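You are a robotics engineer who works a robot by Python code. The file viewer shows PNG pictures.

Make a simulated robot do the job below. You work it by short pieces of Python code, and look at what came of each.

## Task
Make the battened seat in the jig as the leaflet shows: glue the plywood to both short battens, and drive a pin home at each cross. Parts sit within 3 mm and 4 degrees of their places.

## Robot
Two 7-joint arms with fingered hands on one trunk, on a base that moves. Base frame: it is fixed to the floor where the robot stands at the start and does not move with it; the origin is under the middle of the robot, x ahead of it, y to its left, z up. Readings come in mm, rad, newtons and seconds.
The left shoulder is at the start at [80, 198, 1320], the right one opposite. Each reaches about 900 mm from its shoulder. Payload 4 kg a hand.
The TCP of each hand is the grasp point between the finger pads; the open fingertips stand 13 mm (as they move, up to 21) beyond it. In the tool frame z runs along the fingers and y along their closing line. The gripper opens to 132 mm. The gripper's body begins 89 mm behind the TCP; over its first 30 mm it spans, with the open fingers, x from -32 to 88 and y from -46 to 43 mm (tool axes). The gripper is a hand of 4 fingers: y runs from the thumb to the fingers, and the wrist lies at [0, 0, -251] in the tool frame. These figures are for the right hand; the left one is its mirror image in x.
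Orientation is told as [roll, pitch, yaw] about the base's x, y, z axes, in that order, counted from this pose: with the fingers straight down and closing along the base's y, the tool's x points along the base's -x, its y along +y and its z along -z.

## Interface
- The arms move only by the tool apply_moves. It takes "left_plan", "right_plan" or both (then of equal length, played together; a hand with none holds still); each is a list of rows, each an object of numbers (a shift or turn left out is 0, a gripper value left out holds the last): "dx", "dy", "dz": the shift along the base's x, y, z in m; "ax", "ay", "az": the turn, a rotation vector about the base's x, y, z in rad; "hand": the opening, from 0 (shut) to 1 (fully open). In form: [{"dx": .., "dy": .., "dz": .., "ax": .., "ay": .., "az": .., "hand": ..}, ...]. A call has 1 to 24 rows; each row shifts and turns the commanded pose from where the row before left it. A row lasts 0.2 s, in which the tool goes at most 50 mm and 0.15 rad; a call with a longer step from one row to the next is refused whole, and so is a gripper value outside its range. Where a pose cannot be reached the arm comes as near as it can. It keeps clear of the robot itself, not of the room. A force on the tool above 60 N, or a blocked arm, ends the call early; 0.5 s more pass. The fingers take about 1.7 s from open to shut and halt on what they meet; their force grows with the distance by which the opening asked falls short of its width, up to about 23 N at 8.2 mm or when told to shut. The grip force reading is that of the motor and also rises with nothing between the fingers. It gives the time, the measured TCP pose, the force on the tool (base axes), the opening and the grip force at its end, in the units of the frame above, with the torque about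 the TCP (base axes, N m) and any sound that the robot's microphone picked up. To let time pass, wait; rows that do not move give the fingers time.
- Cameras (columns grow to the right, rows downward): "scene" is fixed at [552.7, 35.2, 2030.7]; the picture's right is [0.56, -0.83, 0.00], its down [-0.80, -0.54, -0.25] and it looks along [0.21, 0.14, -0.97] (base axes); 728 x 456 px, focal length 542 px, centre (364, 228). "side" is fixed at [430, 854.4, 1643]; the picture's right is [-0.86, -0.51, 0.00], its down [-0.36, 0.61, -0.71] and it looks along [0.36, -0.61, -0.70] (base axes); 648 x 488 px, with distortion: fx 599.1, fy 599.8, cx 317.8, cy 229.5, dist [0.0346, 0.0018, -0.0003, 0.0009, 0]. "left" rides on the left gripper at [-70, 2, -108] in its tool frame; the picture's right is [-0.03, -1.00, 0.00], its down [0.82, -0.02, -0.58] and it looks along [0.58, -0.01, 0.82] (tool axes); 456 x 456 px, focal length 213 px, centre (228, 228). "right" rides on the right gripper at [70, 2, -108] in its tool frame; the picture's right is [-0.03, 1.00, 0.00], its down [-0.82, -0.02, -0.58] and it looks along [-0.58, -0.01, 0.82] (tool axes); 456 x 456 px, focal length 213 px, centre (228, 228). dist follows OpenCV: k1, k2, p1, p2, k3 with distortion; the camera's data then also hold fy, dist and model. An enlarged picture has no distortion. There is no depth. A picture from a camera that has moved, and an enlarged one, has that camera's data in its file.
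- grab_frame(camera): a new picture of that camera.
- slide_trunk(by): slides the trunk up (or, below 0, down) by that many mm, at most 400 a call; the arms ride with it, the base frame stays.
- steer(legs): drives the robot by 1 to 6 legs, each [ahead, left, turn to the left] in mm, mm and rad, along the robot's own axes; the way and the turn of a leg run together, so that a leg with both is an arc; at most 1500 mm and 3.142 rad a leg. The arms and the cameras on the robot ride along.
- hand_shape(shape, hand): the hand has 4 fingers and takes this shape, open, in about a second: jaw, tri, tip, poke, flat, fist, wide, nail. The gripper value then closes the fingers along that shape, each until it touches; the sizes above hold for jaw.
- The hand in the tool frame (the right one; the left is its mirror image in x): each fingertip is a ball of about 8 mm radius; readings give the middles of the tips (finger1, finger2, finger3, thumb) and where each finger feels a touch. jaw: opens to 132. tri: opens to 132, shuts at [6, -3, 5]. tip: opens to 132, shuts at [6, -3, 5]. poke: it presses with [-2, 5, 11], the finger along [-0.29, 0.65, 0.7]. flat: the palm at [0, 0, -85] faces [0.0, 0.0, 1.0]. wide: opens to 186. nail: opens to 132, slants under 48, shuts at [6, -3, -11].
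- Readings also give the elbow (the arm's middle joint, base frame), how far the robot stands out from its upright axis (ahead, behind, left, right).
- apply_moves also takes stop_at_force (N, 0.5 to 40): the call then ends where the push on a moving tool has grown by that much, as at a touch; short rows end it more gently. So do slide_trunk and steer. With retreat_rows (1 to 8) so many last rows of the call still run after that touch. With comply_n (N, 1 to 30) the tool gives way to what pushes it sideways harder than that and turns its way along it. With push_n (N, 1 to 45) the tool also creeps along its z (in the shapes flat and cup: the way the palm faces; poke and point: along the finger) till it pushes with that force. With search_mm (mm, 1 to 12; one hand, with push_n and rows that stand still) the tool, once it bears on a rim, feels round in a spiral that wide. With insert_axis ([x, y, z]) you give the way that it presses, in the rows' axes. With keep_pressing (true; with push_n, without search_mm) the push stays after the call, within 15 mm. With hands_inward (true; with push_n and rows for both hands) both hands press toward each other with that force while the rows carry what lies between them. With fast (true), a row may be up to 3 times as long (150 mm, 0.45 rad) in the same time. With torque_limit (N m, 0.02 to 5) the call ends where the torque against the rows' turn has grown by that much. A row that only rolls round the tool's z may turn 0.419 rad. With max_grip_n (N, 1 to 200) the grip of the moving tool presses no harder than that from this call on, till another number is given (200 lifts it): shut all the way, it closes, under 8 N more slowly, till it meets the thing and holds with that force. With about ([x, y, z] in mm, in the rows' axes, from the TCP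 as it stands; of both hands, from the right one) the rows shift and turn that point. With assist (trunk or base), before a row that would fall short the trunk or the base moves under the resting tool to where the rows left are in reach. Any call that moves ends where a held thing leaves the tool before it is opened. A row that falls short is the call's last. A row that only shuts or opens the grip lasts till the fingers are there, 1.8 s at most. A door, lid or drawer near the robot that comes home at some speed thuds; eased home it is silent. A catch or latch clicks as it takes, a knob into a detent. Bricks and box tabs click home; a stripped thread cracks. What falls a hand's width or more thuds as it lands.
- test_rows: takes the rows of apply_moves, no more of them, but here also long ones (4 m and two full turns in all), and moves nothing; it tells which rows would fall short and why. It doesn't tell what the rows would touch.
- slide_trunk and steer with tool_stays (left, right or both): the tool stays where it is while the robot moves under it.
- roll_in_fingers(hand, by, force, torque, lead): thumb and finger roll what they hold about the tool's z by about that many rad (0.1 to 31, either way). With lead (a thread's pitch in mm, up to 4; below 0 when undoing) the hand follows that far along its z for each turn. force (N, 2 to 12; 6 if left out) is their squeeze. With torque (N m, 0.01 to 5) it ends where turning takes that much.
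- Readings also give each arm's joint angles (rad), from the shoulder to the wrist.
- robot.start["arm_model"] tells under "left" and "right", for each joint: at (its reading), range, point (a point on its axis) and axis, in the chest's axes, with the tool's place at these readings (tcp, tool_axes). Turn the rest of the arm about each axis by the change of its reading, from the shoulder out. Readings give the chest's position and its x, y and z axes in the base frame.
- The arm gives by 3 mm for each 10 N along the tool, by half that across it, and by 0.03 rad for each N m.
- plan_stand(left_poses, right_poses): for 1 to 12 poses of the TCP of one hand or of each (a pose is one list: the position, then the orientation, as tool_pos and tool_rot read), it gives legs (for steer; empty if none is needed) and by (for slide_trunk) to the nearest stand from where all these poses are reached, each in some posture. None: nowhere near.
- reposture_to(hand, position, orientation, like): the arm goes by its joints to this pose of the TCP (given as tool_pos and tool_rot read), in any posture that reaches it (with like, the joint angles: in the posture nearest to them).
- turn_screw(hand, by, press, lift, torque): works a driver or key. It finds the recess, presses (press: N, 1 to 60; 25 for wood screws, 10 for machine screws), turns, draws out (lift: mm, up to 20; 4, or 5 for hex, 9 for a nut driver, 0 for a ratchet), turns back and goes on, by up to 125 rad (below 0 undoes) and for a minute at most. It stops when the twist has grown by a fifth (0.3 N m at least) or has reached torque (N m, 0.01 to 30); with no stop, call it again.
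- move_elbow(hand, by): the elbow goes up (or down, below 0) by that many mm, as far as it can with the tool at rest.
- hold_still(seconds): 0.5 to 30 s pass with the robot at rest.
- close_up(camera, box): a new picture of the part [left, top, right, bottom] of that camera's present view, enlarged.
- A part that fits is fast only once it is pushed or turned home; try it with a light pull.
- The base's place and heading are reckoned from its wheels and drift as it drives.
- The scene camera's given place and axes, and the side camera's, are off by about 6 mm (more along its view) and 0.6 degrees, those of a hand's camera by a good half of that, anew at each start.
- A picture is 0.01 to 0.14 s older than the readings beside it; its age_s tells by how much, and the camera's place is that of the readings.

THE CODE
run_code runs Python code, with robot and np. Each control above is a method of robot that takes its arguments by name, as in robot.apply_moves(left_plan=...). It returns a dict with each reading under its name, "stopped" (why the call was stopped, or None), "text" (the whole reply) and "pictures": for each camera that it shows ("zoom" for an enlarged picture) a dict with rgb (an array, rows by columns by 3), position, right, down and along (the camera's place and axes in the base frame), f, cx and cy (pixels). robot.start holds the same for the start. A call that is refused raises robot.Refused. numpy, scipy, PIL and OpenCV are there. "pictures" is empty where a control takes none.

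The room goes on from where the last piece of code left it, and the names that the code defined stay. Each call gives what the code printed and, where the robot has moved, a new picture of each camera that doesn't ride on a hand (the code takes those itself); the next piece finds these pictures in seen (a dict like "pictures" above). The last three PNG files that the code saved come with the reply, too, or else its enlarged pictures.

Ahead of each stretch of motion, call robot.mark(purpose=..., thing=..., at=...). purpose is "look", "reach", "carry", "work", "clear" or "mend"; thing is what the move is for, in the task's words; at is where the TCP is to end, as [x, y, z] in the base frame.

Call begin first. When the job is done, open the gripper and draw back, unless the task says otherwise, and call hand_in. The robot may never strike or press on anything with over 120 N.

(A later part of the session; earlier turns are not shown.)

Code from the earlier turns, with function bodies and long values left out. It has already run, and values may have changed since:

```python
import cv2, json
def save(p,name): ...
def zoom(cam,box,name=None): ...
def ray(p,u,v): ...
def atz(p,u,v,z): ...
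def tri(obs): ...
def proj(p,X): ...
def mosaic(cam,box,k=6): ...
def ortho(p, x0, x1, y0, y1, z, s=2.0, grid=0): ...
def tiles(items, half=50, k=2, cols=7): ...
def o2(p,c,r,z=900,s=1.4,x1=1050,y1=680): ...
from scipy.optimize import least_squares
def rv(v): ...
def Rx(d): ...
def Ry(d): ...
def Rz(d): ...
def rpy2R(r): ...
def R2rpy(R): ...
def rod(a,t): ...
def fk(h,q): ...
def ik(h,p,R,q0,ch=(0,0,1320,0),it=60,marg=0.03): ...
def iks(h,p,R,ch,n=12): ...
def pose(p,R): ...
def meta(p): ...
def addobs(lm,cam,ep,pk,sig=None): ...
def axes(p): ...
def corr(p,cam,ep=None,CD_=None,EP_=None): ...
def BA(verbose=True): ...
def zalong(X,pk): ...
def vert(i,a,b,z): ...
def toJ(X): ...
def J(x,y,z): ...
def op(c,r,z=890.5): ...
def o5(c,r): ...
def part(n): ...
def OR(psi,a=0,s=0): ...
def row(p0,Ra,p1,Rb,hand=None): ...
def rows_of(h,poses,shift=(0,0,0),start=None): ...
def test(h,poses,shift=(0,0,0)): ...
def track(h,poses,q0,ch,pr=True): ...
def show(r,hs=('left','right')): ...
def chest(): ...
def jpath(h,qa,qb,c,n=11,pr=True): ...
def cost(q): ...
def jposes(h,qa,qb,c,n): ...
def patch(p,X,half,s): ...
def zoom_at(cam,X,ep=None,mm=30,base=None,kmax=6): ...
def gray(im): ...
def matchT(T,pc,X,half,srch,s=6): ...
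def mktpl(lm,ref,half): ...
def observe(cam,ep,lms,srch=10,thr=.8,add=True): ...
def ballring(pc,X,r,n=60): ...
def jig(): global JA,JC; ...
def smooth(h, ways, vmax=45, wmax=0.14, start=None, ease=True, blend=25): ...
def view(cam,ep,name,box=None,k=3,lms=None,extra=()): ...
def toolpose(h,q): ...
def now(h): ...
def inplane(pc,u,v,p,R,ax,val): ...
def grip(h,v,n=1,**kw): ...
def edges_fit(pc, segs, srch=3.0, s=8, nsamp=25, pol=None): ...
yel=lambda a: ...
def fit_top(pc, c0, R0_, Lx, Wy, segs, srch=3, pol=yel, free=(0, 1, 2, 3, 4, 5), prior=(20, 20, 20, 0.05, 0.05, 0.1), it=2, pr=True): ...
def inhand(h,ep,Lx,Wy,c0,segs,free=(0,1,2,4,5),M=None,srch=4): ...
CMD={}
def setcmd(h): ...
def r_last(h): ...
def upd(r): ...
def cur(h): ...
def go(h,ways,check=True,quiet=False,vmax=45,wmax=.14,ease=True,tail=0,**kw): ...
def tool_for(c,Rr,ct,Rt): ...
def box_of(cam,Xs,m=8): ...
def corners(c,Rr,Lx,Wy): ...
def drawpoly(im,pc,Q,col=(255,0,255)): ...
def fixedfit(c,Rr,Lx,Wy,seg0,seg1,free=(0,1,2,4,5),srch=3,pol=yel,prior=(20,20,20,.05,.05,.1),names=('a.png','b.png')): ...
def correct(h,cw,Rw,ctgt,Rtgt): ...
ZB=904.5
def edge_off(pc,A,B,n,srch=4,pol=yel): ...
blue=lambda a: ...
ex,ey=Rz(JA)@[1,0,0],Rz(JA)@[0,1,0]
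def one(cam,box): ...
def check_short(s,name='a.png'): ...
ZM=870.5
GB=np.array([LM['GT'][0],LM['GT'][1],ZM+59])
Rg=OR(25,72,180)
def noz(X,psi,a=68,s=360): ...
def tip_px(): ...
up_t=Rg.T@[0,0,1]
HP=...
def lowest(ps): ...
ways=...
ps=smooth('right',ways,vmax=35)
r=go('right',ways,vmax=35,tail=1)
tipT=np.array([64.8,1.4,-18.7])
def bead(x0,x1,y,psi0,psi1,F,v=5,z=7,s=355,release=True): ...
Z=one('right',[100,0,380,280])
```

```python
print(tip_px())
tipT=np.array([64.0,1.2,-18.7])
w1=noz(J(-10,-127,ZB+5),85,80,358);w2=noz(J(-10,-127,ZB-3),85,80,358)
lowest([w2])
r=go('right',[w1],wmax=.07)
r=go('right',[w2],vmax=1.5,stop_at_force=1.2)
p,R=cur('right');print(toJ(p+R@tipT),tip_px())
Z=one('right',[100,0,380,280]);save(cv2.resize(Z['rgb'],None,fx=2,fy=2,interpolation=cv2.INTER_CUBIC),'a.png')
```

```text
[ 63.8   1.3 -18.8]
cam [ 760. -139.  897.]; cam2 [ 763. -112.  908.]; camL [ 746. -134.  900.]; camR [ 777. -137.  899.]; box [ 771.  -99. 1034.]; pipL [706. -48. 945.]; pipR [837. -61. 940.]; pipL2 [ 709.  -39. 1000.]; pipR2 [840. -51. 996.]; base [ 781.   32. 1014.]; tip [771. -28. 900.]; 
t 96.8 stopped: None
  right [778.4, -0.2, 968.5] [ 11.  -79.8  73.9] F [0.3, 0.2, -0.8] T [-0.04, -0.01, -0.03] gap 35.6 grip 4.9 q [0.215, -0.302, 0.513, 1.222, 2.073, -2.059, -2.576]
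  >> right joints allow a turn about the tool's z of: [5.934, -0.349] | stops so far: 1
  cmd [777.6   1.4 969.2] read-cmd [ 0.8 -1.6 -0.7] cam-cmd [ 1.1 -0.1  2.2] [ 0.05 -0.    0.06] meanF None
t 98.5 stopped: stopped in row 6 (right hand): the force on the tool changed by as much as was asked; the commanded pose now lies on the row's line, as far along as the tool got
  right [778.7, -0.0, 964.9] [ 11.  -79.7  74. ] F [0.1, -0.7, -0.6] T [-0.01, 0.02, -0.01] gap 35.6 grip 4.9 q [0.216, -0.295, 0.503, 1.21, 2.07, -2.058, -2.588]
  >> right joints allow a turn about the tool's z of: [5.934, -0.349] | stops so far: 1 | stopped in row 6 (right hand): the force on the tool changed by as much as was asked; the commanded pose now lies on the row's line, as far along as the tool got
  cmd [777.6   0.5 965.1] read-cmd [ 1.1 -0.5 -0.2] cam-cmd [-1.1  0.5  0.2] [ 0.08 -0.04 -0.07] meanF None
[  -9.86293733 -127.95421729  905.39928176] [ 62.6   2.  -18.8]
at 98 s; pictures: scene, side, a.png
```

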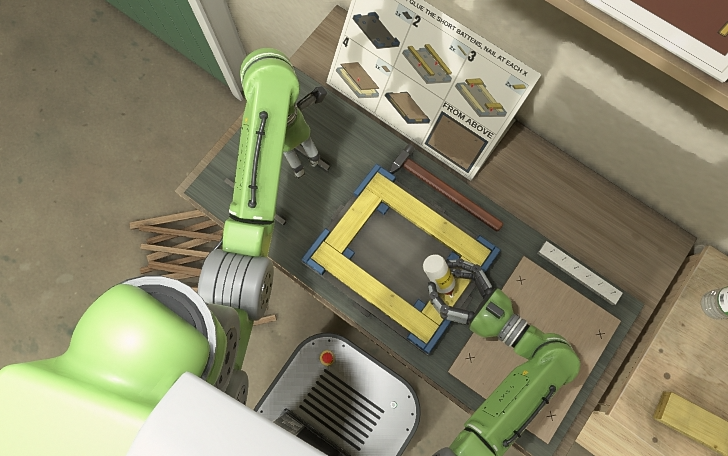

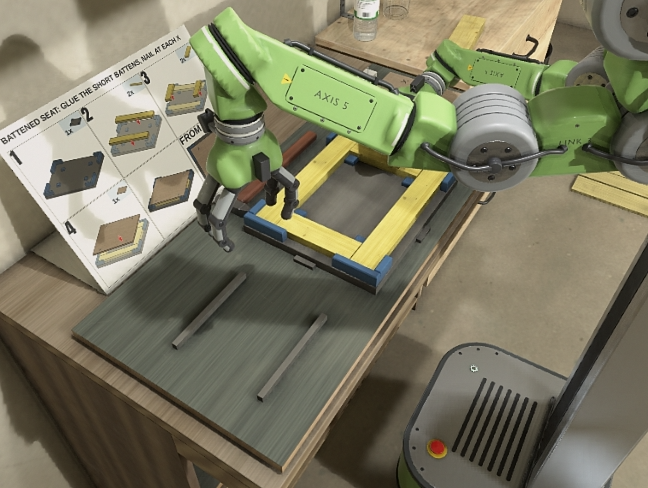

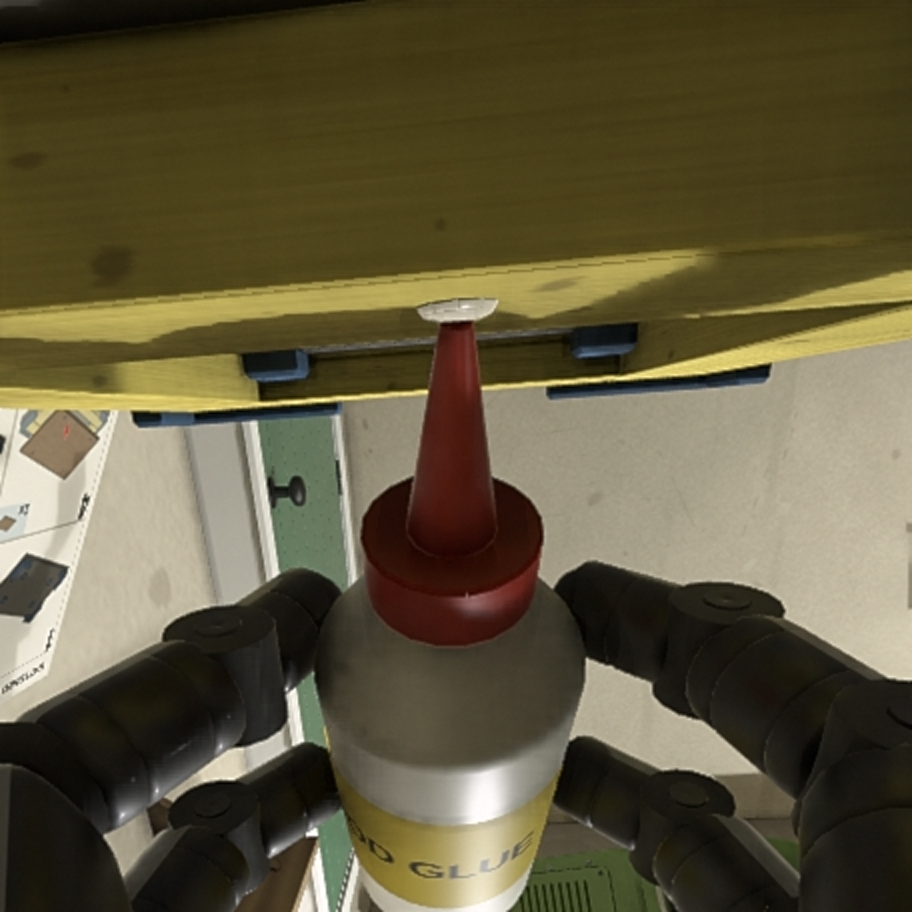

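```python
def slide(d,v=5,**kw):
    p,R=cur('right');return go('right',[(p+d,R)],vmax=v,ease=False,**kw)
r=slide(-50*ex+[0,0,0.3],max_grip_n=8)
Z=one('right',[60,0,400,240]);save(cv2.resize(Z['rgb'],None,fx=2,fy=2,interpolation=cv2.INTER_CUBIC),'a.png')
zoom('scene',[400,250,500,330],'b.png');
```

```text
t 101.2 stopped: None
  right [728.6, 3.0, 964.6] [ 10.9 -79.7  74.3] F [0.0, -1.0, -1.1] T [-0.02, -0.02, -0.02] gap 35.0 grip 8.0 q [0.246, -0.459, 0.527, 1.342, 2.087, -2.1, -2.578]
  >> right joints allow a turn about the tool's z of: [3.665, -0.349] | stops so far: 1
  cmd [727.6   2.4 965.4] read-cmd [ 1.   0.6 -0.8] cam-cmd [0.4 1.  0.3] [-0.05  0.02 -0.06] meanF None
at 101 s; pictures: scene, side, a.png, b.png
```

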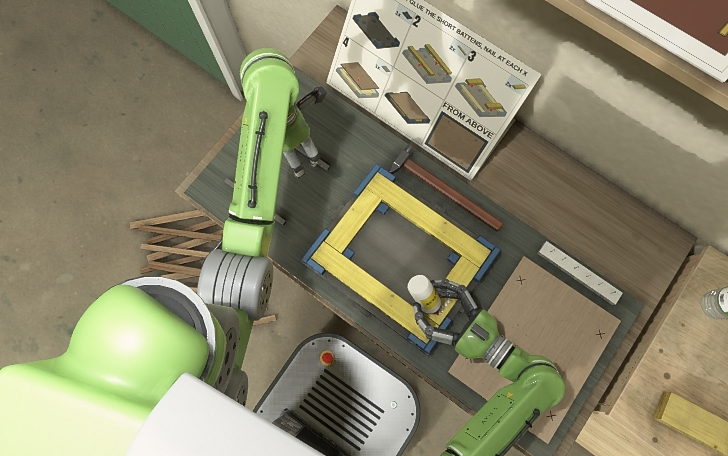

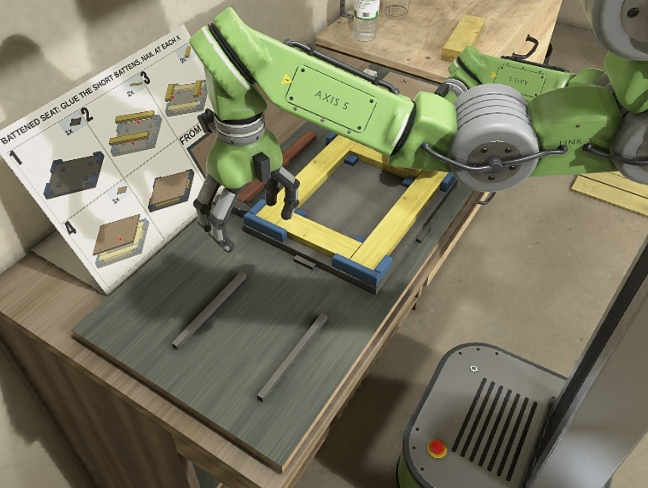

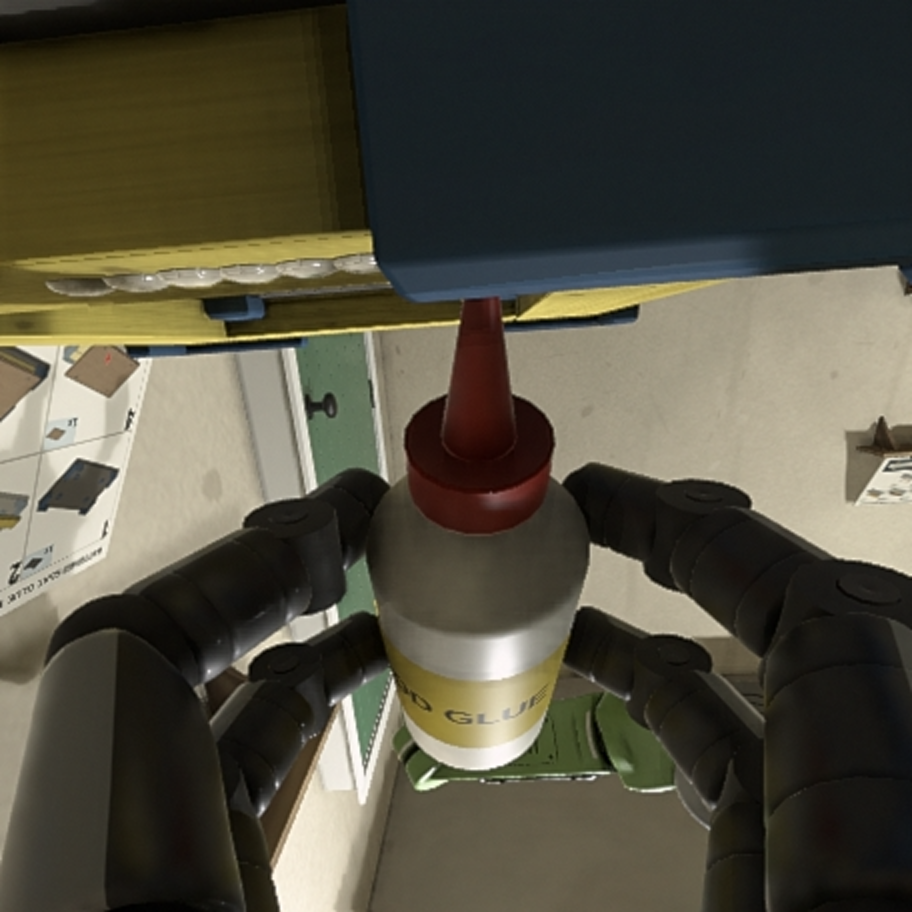

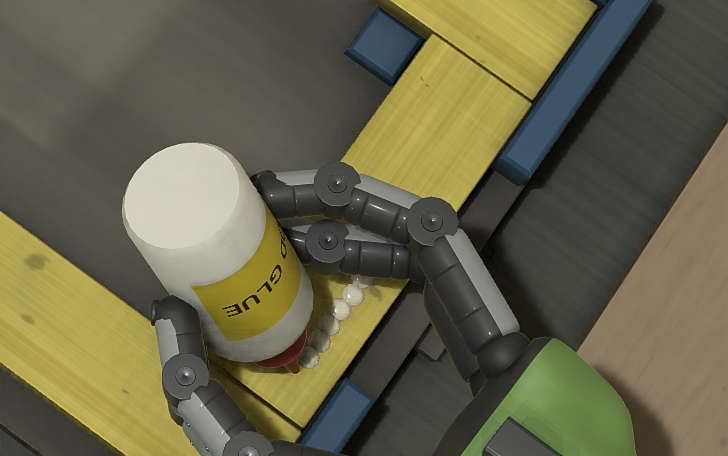

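```python
p,R=cur('right')
r=go('right',[(p+[0,0,9]+5*ex,R),(p+[0,0,9]+48*ex,R),(p+55*ex,R,None,6)],vmax=15,quiet=True)
r=slide(66*ex)
p,R=cur('right')
r=go('right',[(p+[0,0,22],R)],vmax=15,max_grip_n=6)
print(tip_px())
Z=one('right',[60,0,400,240]);save(cv2.resize(Z['rgb'],None,fx=2,fy=2,interpolation=cv2.INTER_CUBIC),'a.png')
M=corr(zoom('scene',[400,230,520,340]),'scene');save(ortho(M,680,890,-80,30,ZB,5,10),'b.png')
```

```text
t 106.1 stopped: None
  right [850.1, -2.2, 964.7] [ 11.1 -79.8  73.9] F [-0.4, 0.2, -1.6] T [-0.01, -0.03, 0.01] gap 34.6 grip 8.0 q [0.183, -0.024, 0.417, 1.0, 2.046, -2.005, -2.639]
  >> right joints allow a turn about the tool's z of: [5.934, -0.349] | stops so far: 1
  cmd [848.5  -2.3 965.4] read-cmd [ 1.6  0.1 -0.7] cam-cmd [0.1 0.2 1.2] [ 0.04 -0.   -0.01] meanF None
t 107.2 stopped: None
  right [851.3, -2.8, 987.3] [ 10.7 -79.7  74.1] F [-0.2, 0.2, -1.2] T [-0.04, 0.04, 0.04] gap 35.4 grip 6.3 q [0.182, -0.066, 0.468, 1.063, 2.059, -2.023, -2.559]
  >> right joints allow a turn about the tool's z of: [5.934, -0.349] | stops so far: 1
  cmd [848.5  -2.3 987.4] read-cmd [ 2.8 -0.5 -0.1] cam-cmd [0.8 1.6 2.2] [ 0.05 -0.05 -0.1 ] meanF None
[ 61.6   1.9 -18.9]
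at 107 s; pictures: scene, side, a.png, b.png
```

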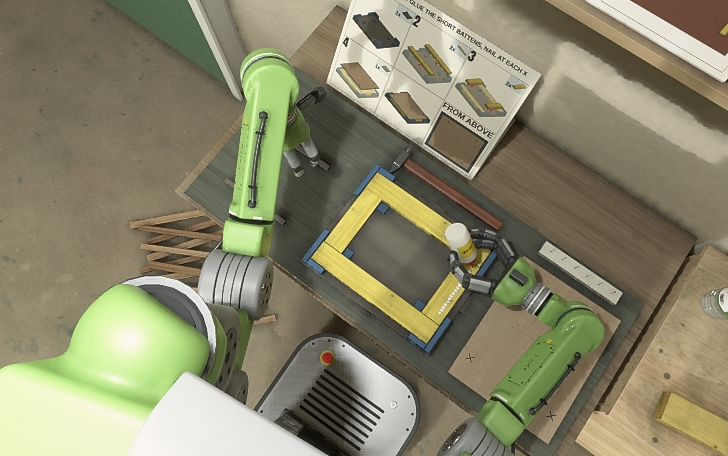

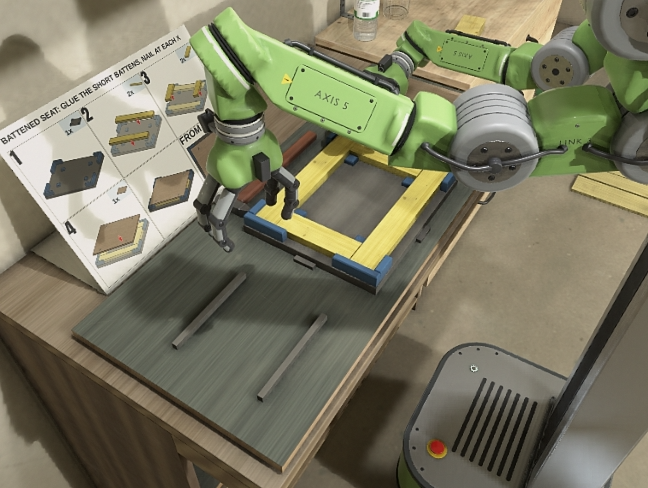

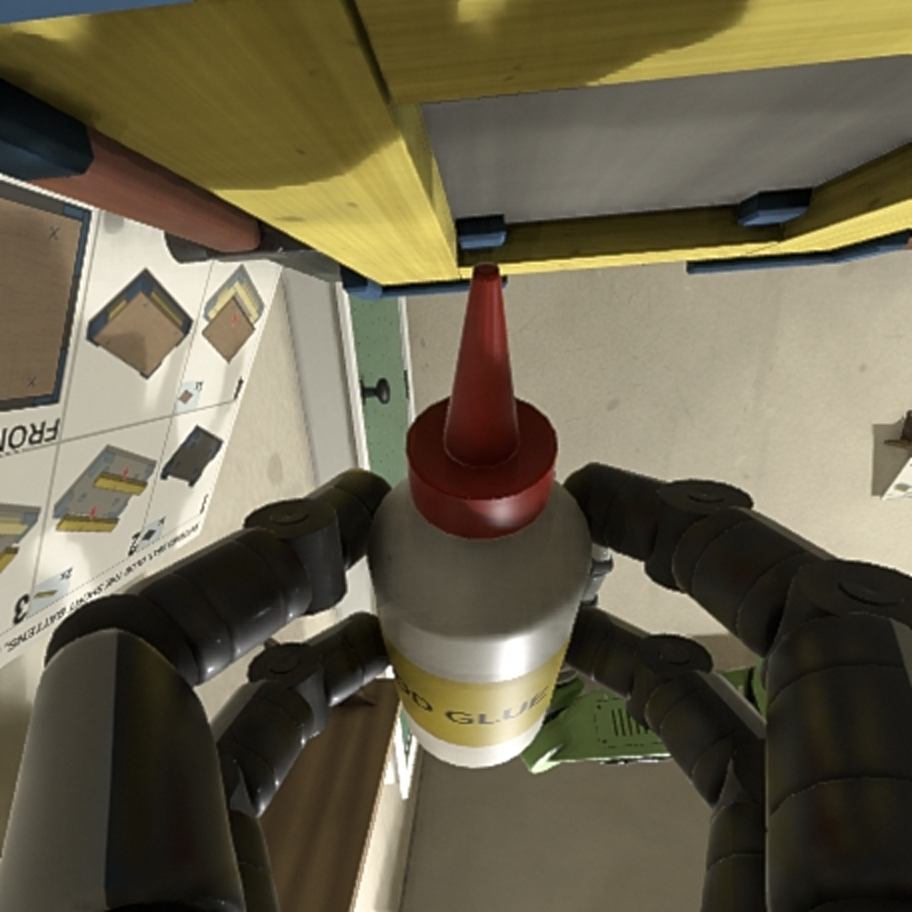

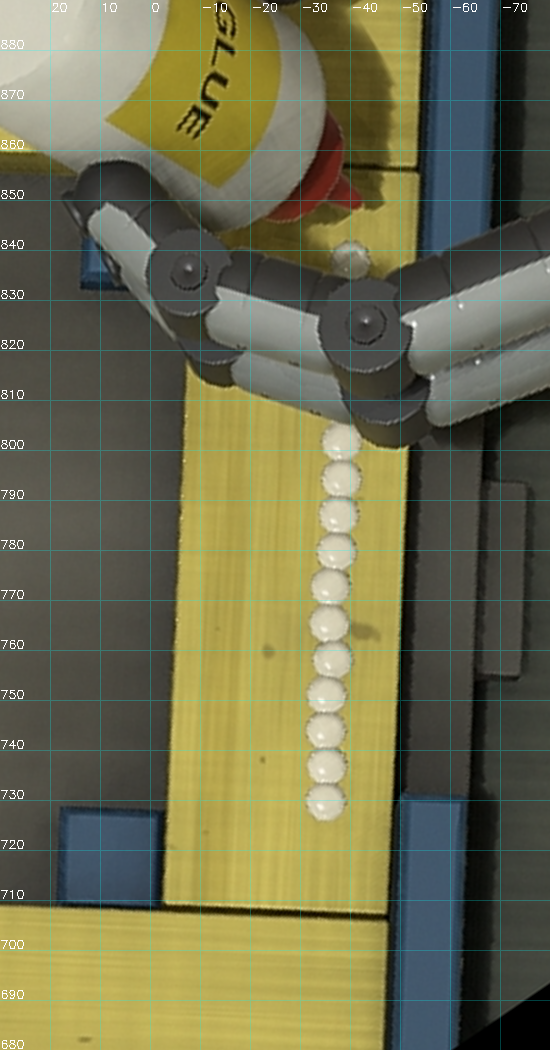

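```python
Z=one('right',[170,20,320,170]);a=Z['rgb'].astype(int);m=(a[...,0]>1.7*a[...,1])&(a[...,0]>1.7*a[...,2])&(a[...,0]>50)
m=cv2.morphologyEx(m.astype(np.uint8),cv2.MORPH_OPEN,np.ones((3,3)));ys,xs=np.nonzero(m);y0=ys.min();x0=xs[ys<y0+8].mean()
X,e=tri([(corr(Z,'right',1),x0,y0+3),(M,*proj(M,[849,-42.3,ZB]))]);pp,RR=toolpose('right',Z);print(X,e,RR.T@(X-pp))
p,R=cur('right');tipT=RR.T@(X-pp);hgl=(p+R@tipT)[2]-22-ZB;print('glue height was',hgl)
def nz(x,z,psi): return noz(J(x,128.5,ZB+z),psi,80,358)
ways=[(p+[0,30,12],R),nz(50,35,74),nz(58,hgl+8,74)+(None,20)]
ps=smooth('right',ways,vmax=40);lowest(ps)
line=[nz(58,hgl,74),nz(-58,hgl,94)];lowest(line)
print(test('right',ways+line)['text'].split('\n')[0])
```

```text
[841.93571278 -40.39914012 932.85425835] [0.4485468607526207, 0.44854686075273364] [ 62.98162867   1.85405316 -29.79954253]
glue height was 4.156339201930564
cam [821. 128. 909.]; cam2 [829. 154. 920.]; camL [807. 136. 912.]; camR [837. 127. 911.]; box [ 839.  165. 1046.]; pipL [785. 227. 957.]; pipR [911. 190. 953.]; pipL2 [ 789.  236. 1012.]; pipR2 [ 916.  199. 1008.]; base [ 874.  292. 1026.]; tip [853. 235. 912.]; 
cam [821. 128. 901.]; cam2 [829. 154. 912.]; camL [807. 136. 904.]; camR [837. 127. 903.]; box [ 839.  165. 1038.]; pipL [785. 227. 949.]; pipR [911. 190. 945.]; pipL2 [ 789.  236. 1004.]; pipR2 [ 916.  199. 1000.]; base [ 874.  292. 1018.]; tip [853. 235. 904.]; 
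every row is in reach
at 107 s; pictures: scene, side, 572_zoom.png
```

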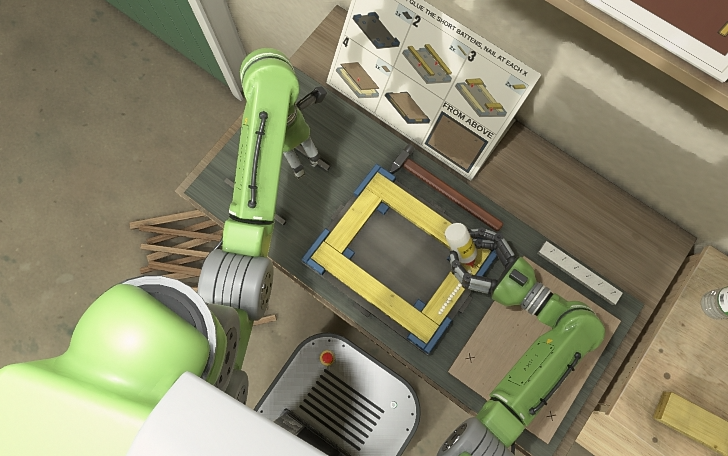

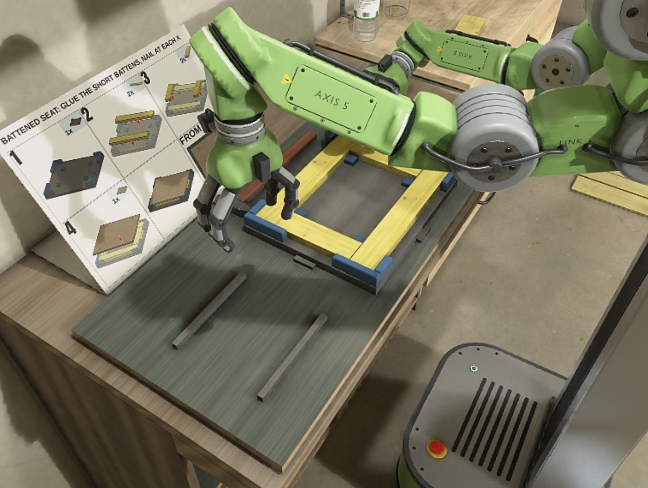

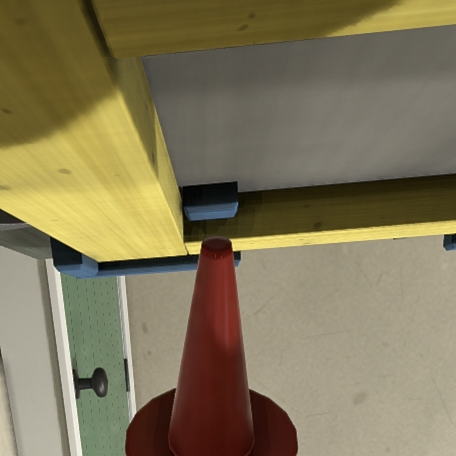

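```python
robot.mark(purpose='carry',thing='glue bottle',at=nz(58,3.5,74)[0].tolist())
r=go('right',ways[:2]+[nz(58,9,74)+(None,20),nz(58,3.5,74)+(None,8)],vmax=40)
robot.mark(purpose='work',thing='glue on the short batten',at=nz(-58,3.5,94)[0].tolist())
r=go('right',[nz(0,3.5,84),nz(-58,3.5,94)],vmax=5.5,ease=False,max_grip_n=8)
p,R=cur('right')
r=go('right',[(p+[0,0,22],R)],vmax=15,max_grip_n=6)
print(tip_px())
M=corr(zoom('scene',[300,170,410,290]),'scene');save(ortho(M,690,900,170,280,ZB,5,10),'b.png');save(one('side',[245,180,385,285]),'a.png')
```

```text
t 110.3 stopped: None
  right [865.6, 264.5, 964.7] [ 13.1 -79.6  60.8] F [0.8, 0.0, -0.7] T [0.02, 0.0, -0.03] gap 35.3 grip 6.2 q [-0.525, 0.086, 0.297, 1.011, 1.735, -0.88, -2.946]
  >> right joints allow a turn about the tool's z of: [6.283, 0.0] | stops so far: 1
  cmd [864.5 262.5 964.7] read-cmd [ 1.1  2.  -0. ] cam-cmd [0.  1.5 0.8] [ 0.    0.32 -0.11] meanF None
t 115.6 stopped: None
  right [736.6, 270.9, 964.5] [ 11.2 -79.7  82.4] F [-0.1, 0.6, -0.9] T [-0.02, -0.01, -0.01] gap 34.1 grip 7.5 q [-0.585, -0.066, 0.339, 1.154, 1.787, -1.222, -2.836]
  >> right joints allow a turn about the tool's z of: [6.283, -0.175] | stops so far: 1
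  cmd [734.9 269.9 964.7] read-cmd [ 1.7  1.  -0.2] cam-cmd [-0.1  0.8  1. ] [-0.11 -0.04 -0.16] meanF None
t 116.7 stopped: None
  right [736.4, 269.8, 988.2] [ 11.3 -79.6  82.3] F [0.3, -1.2, -1.7] T [-0.01, 0.0, -0.01] gap 34.1 grip 5.9 q [-0.583, -0.099, 0.382, 1.213, 1.752, -1.236, -2.751]
  >> right joints allow a turn about the tool's z of: [6.109, -0.175] | stops so far: 1
  cmd [734.9 269.9 986.7] read-cmd [ 1.5 -0.1  1.5] cam-cmd [1.4 1.3 0.7] [-0.29  0.1  -0.13] meanF None
[ 61.5   1.  -29.9]
at 117 s; pictures: scene, side, b.png, a.png
```

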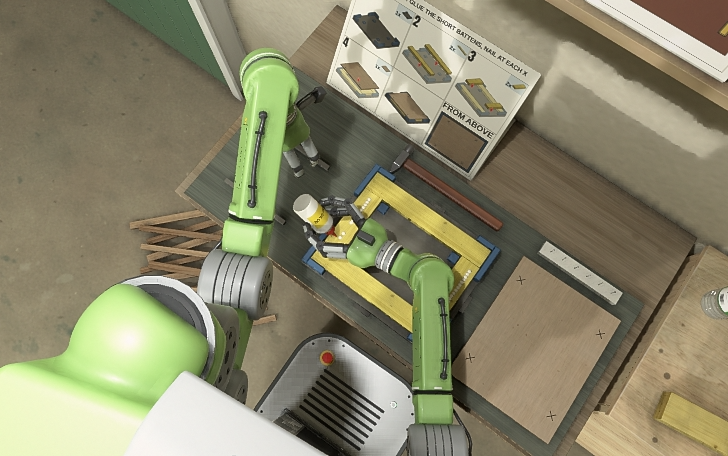

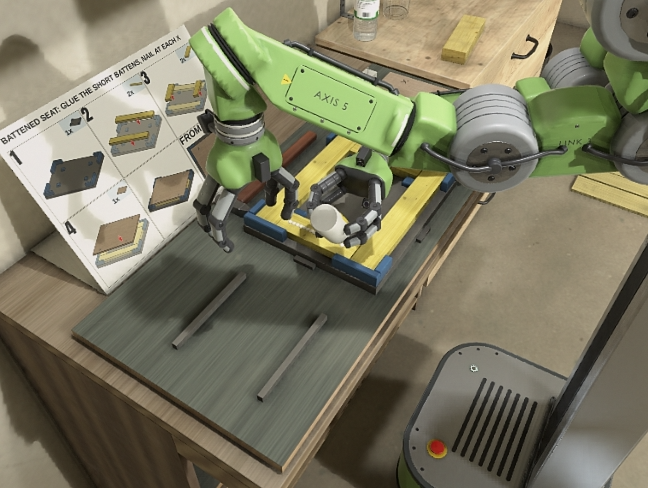

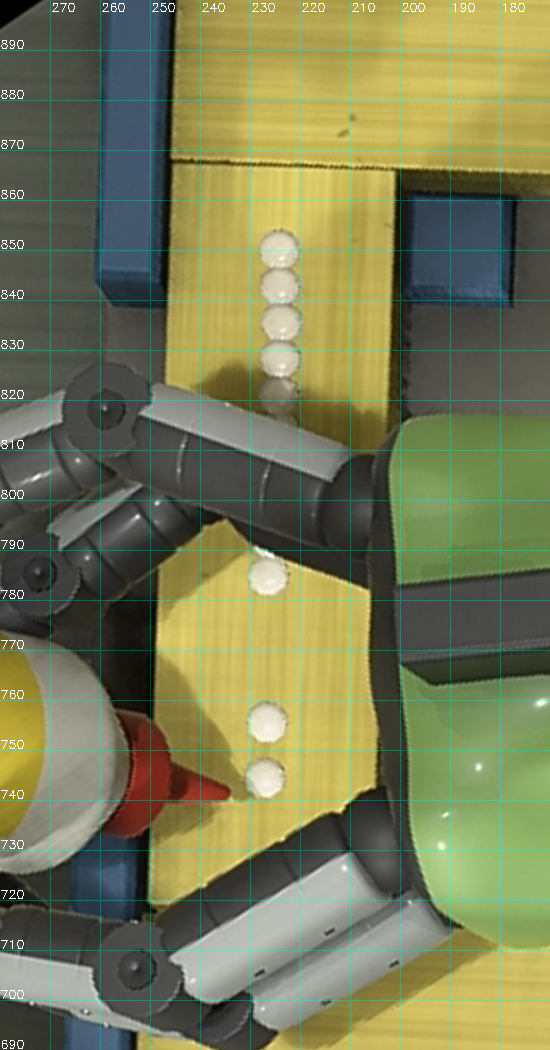

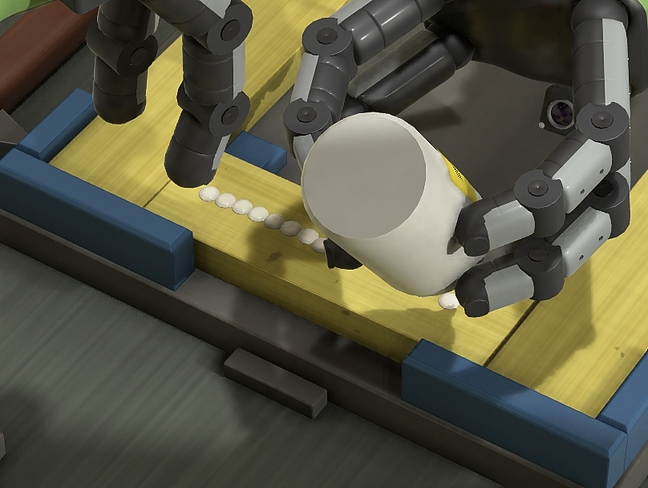

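```python
robot.mark(purpose='mend',thing='glue on the short batten',at=nz(-8,1,85)[0].tolist())
r=go('right',[nz(-58,6,94),nz(-58,0.8,94)+(None,6)],vmax=15,quiet=True)
r=go('right',[nz(-8,0.8,85.5)],vmax=5,ease=False,max_grip_n=8)
p,R=cur('right')
r=go('right',[(p+[0,0,22],R)],vmax=15)
print(tip_px())
M=corr(zoom('scene',[300,170,410,290]),'scene');save(ortho(M,690,900,170,280,ZB,5,10),'b.png');save(one('side',[245,180,385,285]),'a.png')
Z=one('right',[60,0,400,340]);save(cv2.resize(Z['rgb'],None,fx=2,fy=2,interpolation=cv2.INTER_CUBIC),'c.png')
```

```text
t 120.9 stopped: None
  right [791.5, 267.6, 960.6] [ 12.1 -79.6  73.1] F [0.2, -0.3, -1.7] T [0.02, 0.01, 0.0] gap 34.2 grip 7.9 q [-0.552, 0.002, 0.304, 1.105, 1.759, -1.082, -2.882]
  >> right joints allow a turn about the tool's z of: [6.283, 0.0] | stops so far: 1
  cmd [790.8 267.3 962. ] read-cmd [ 0.7  0.3 -1.4] cam-cmd [1.2 2.5 1.2] [-0.24  0.3  -0.27] meanF None
t 121.7 stopped: None
  right [793.6, 267.9, 983.7] [ 12.2 -79.5  73. ] F [0.1, 0.7, -1.3] T [-0.01, -0.01, 0.03] gap 34.2 grip 8.4 q [-0.55, -0.037, 0.353, 1.164, 1.71, -1.093, -2.789]
  >> right joints allow a turn about the tool's z of: [6.283, -0.175] | stops so far: 1
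  cmd [790.8 267.3 984. ] read-cmd [ 2.8  0.6 -0.3] cam-cmd [-0.1  1.9 -0.4] [-0.3   0.28 -0.34] meanF None
[ 60.5   1.  -30. ]
at 122 s; pictures: scene, side, b.png, a.png, c.png
```

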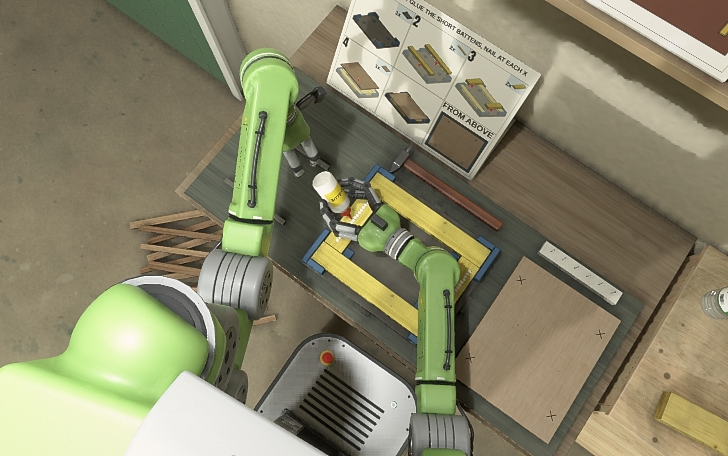

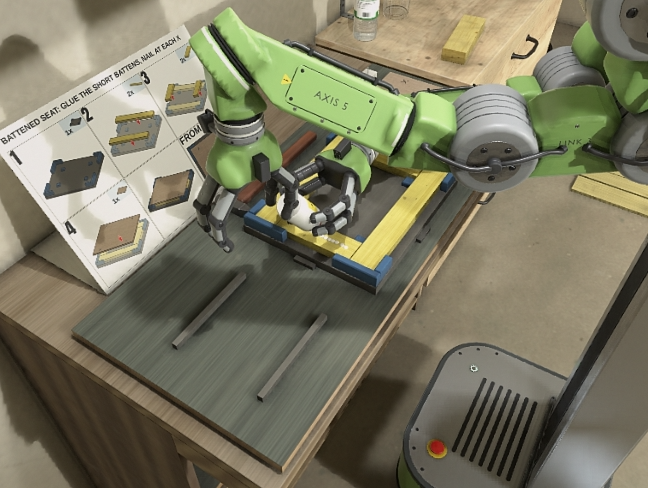

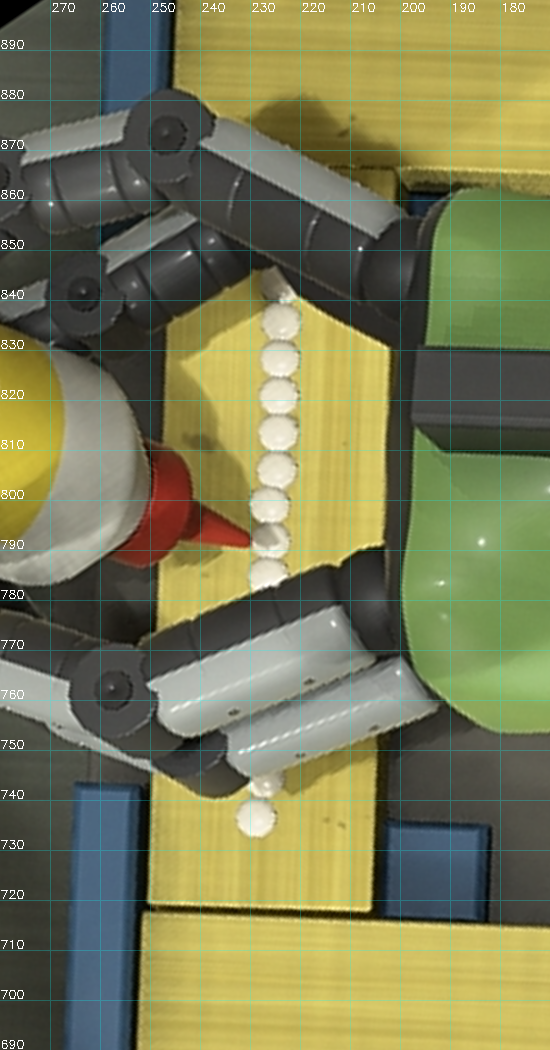

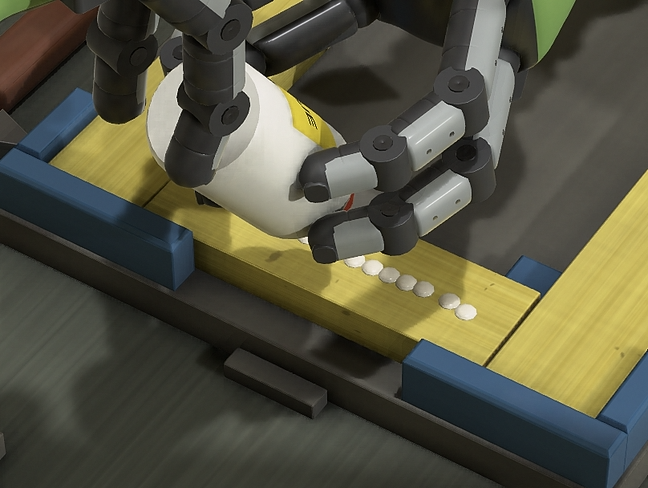

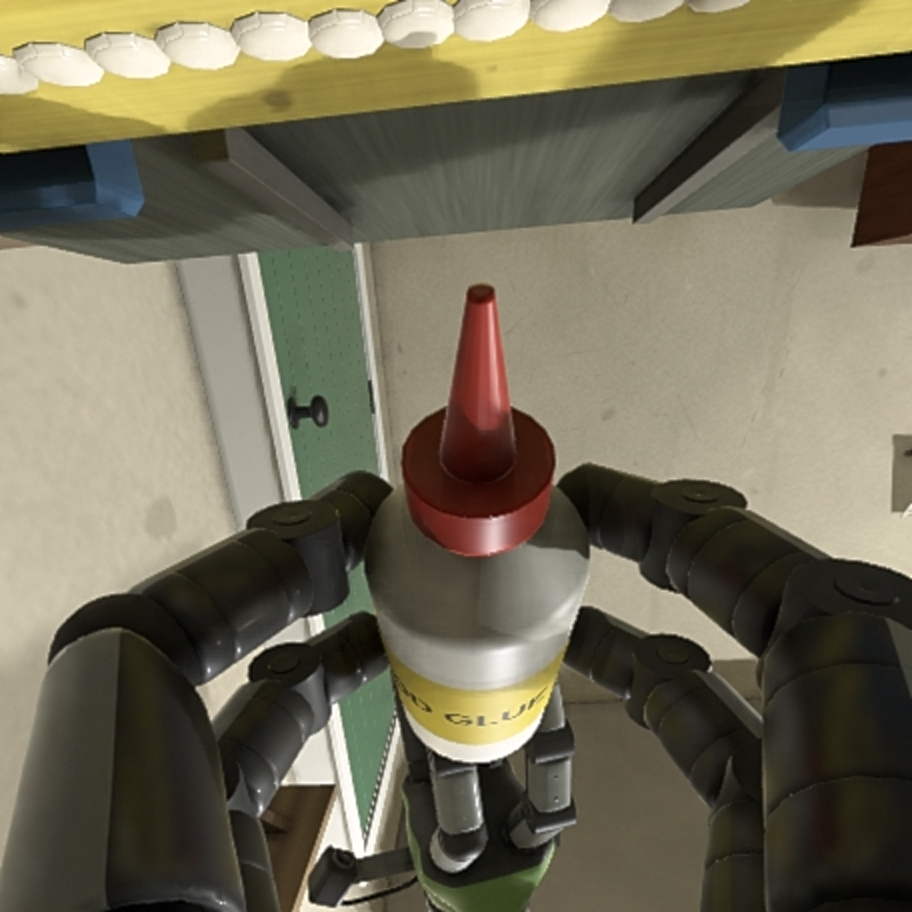

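```python
p,R=cur('right')
Rb=OR(25,61,180);hov=np.array([GB[0]-3,GB[1]-1.4,ZM+59+45])
ways=[(p+[10,-45,28],R),([850,80,1025],OR(66,74,290)),([905,-20,1025],OR(48,68,215)),(hov+[-12,4,35],Rb),(hov,Rb,None,25)]
lowest(smooth('right',ways,vmax=38))
robot.mark(purpose='carry',thing='glue bottle',at=(hov-[0,0,45]).tolist())
r=go('right',ways,vmax=38,tail=1)
print(r['right_touch'])
Zs=zoom('scene',[495,185,575,260],'a.png');Zh=one('right',[110,40,370,300]);save(cv2.resize(Zh['rgb'],None,fx=2,fy=2,interpolation=cv2.INTER_CUBIC),'b.png')
save(ortho(corr(one('scene',[295,160,520,350]),'scene'),640,940,-80,280,ZB,2.5),'c.png')
```

```text
cam [778. 111. 929.]; cam2 [781. 139. 941.]; camL [764. 116. 932.]; camR [794. 113. 931.]; box [ 866. -146.  982.]; pipL [723. 201. 977.]; pipR [837.  62. 965.]; pipL2 [ 953. -179.  975.]; pipR2 [842. -34. 971.]; base [971. -99. 914.]; tip [788. 222. 932.]; 
t 129.4 stopped: None
  right [979.5, -92.2, 973.9] [   0.    61.1 -154.8] F [0.6, -0.4, -1.1] T [0.02, -0.05, 0.02] gap 34.1 grip 8.4 q [0.023, -0.548, 1.08, 1.005, 0.899, -0.747, 0.93]
  >> right joints allow a turn about the tool's z of: [2.443, -4.189] | stops so far: 1
  cmd [978.4 -93.8 974.5] read-cmd [ 1.1  1.6 -0.6] cam-cmd [-0.7  2.4 -0.5] [0.08 0.05 0.06] meanF None
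[[16.9, 19.1, 1.9], [-18.5, 21.9, 4.5], [-18.7, -21.4, 4.8], [16.6, -18.9, 1.3]]
at 129 s; pictures: scene, side, a.png, b.png, c.png
```

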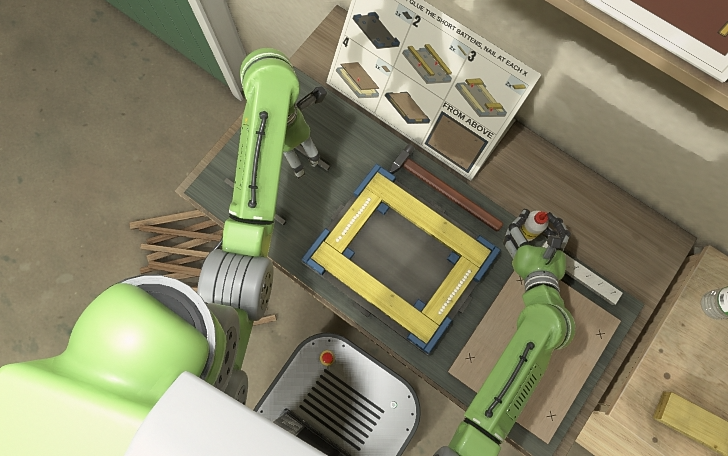

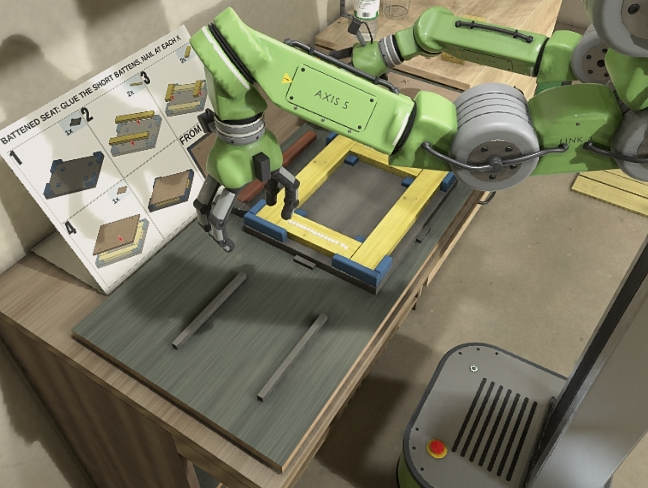

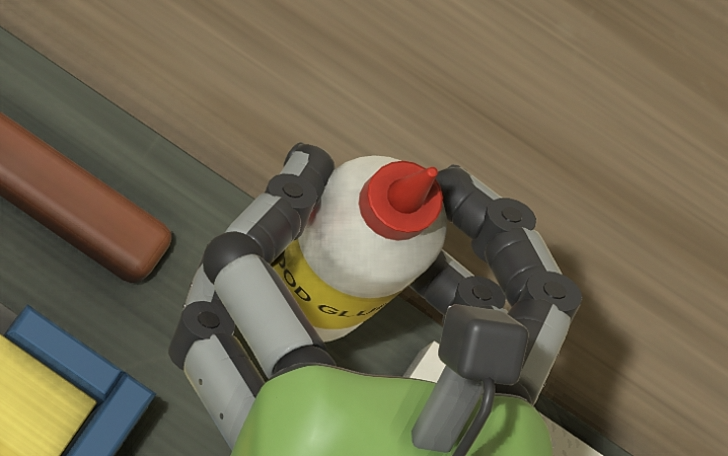

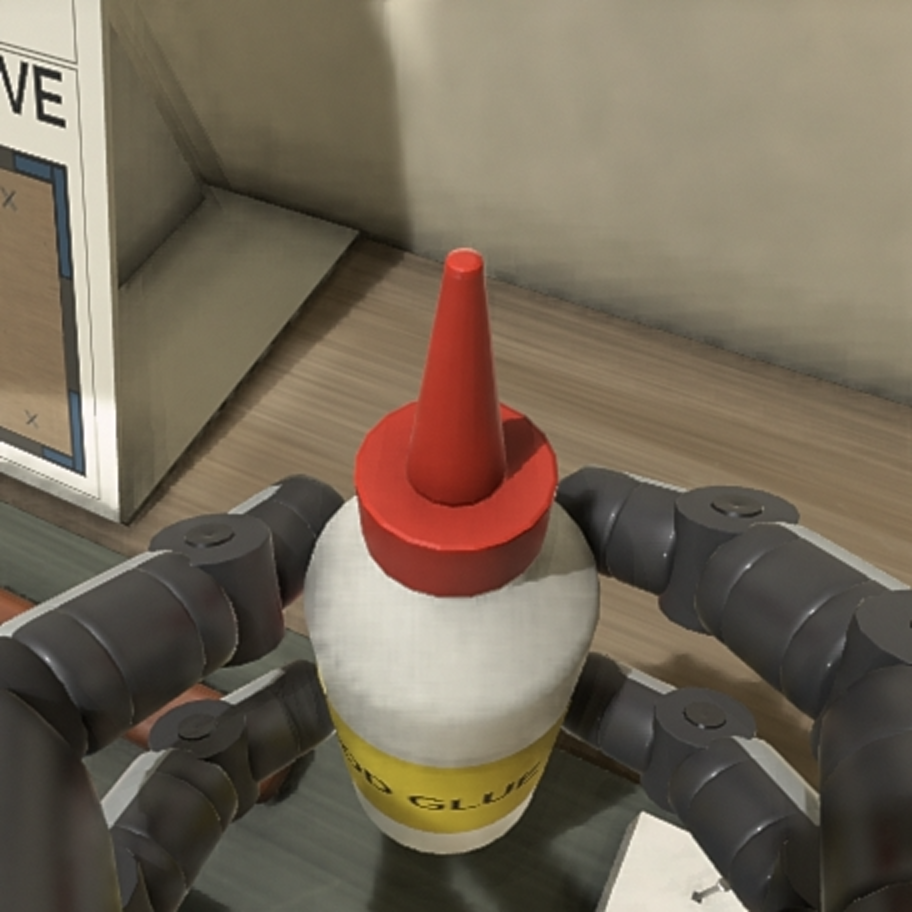

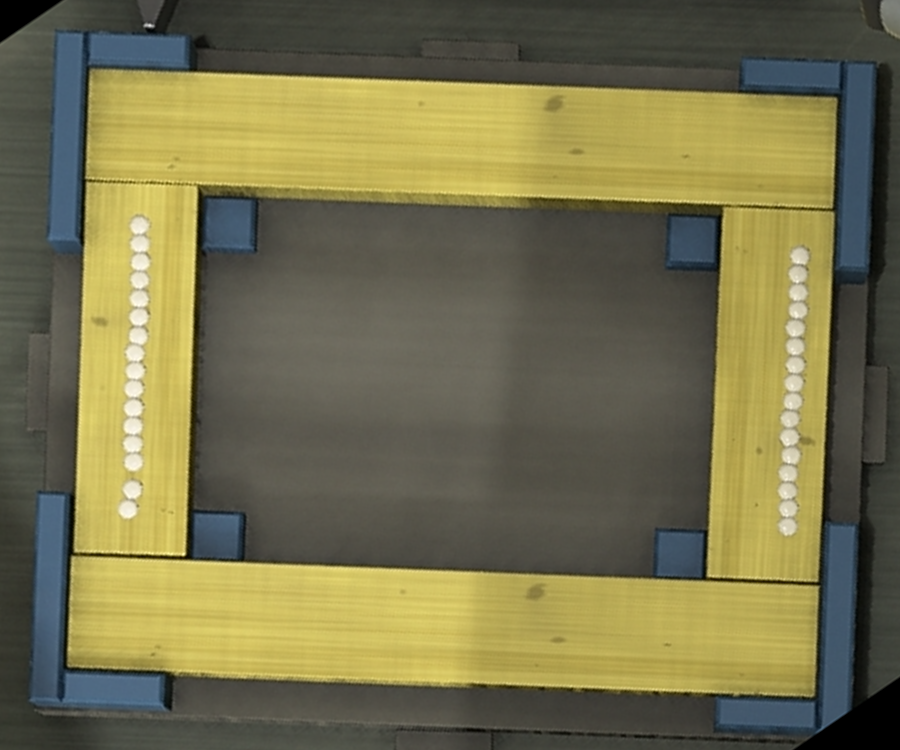

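```python
cZs,cZh=corr(Zs,'scene'),corr(Zh,'right',1)
T1,e1=tri([(cZs,432,172),(cZh,464/2,260/2)]);T2,e2=tri([(cZs,404,195),(cZh,456/2,468/2)]);print(T1.round(1),T2.round(1),e1,e2)
def rimfit(ax2):
    u=np.array([ax2[0],ax2[1],1.]);u/=np.linalg.norm(u);b=T1-129*u;a=np.cross(u,[0,1,0]);a/=np.linalg.norm(a);c2=np.cross(u,a);t=np.linspace(0,2*np.pi,360)
    uv=proj(cZh,b+21*(np.cos(t)[:,None]*a+np.sin(t)[:,None]*c2));k=uv[:,1].argmax();return uv[k,1]-853/2,proj(cZh,b)[0]-446/2
s=least_squares(rimfit,[0.01,0.01],diff_step=.3);print(np.degrees(s.x),s.fun)
ub=np.array([*s.x,1]);ub/=np.linalg.norm(ub);print((T1-129*ub).round(1),np.degrees((T1-T2)[:2]/25))
```

```text
[ 980.4  -92.6 1041.4] [ 980.4  -92.5 1014. ] [0.4882008988517727, 0.4882008988519334] [0.5845263171916499, 0.584526317191303]
[2.42976061 0.53111587] [ 0. -0.]
[974.9 -93.8 912.5] [ 0.12401448 -0.26930932]
at 129 s; pictures: none, as the robot has not moved
```

```python
p,R=cur('right');Rb=OR(25,59.7,180)
r=go('right',[(p+[3,0,-32],Rb)],vmax=20,quiet=True)
r=go('right',[(p+[3,0,-46],Rb)],vmax=3,stop_at_force=2.5)
print(r['right_touch'],tip_px())
Zh=one('right',[110,40,370,300]);save(Zh,'b.png')
```

```text
t 132.2 stopped: stopped in row 6 (right hand): the force on the tool changed by as much as was asked; the commanded pose now lies on the row's line, as far along as the tool got
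  right [982.5, -92.3, 931.0] [  -0.1   59.7 -155. ] F [0.1, 0.3, -1.1] T [0.01, -0.01, 0.03] gap 33.8 grip 8.4 q [0.017, -0.454, 0.969, 0.929, 0.935, -0.682, 0.834]
  >> right joints allow a turn about the tool's z of: [2.793, -4.014] | stops so far: 1 | stopped in row 6 (right hand): the force on the tool changed by as much as was asked; the commanded pose now lies on the row's line, as far along as the tool got
  cmd [982.3 -92.3 930.8] read-cmd [0.2 0.  0.2] cam-cmd [-0.2 -0.  -0.2] [0.03 0.05 0.13] meanF None
[[18.0, 17.5, 1.5], [-17.0, 22.3, 5.0], [-18.7, -20.6, 4.6], [16.9, -19.3, -1.2]] [ 57.6   2.  -30.6]
at 132 s; pictures: scene, side, b.png
```

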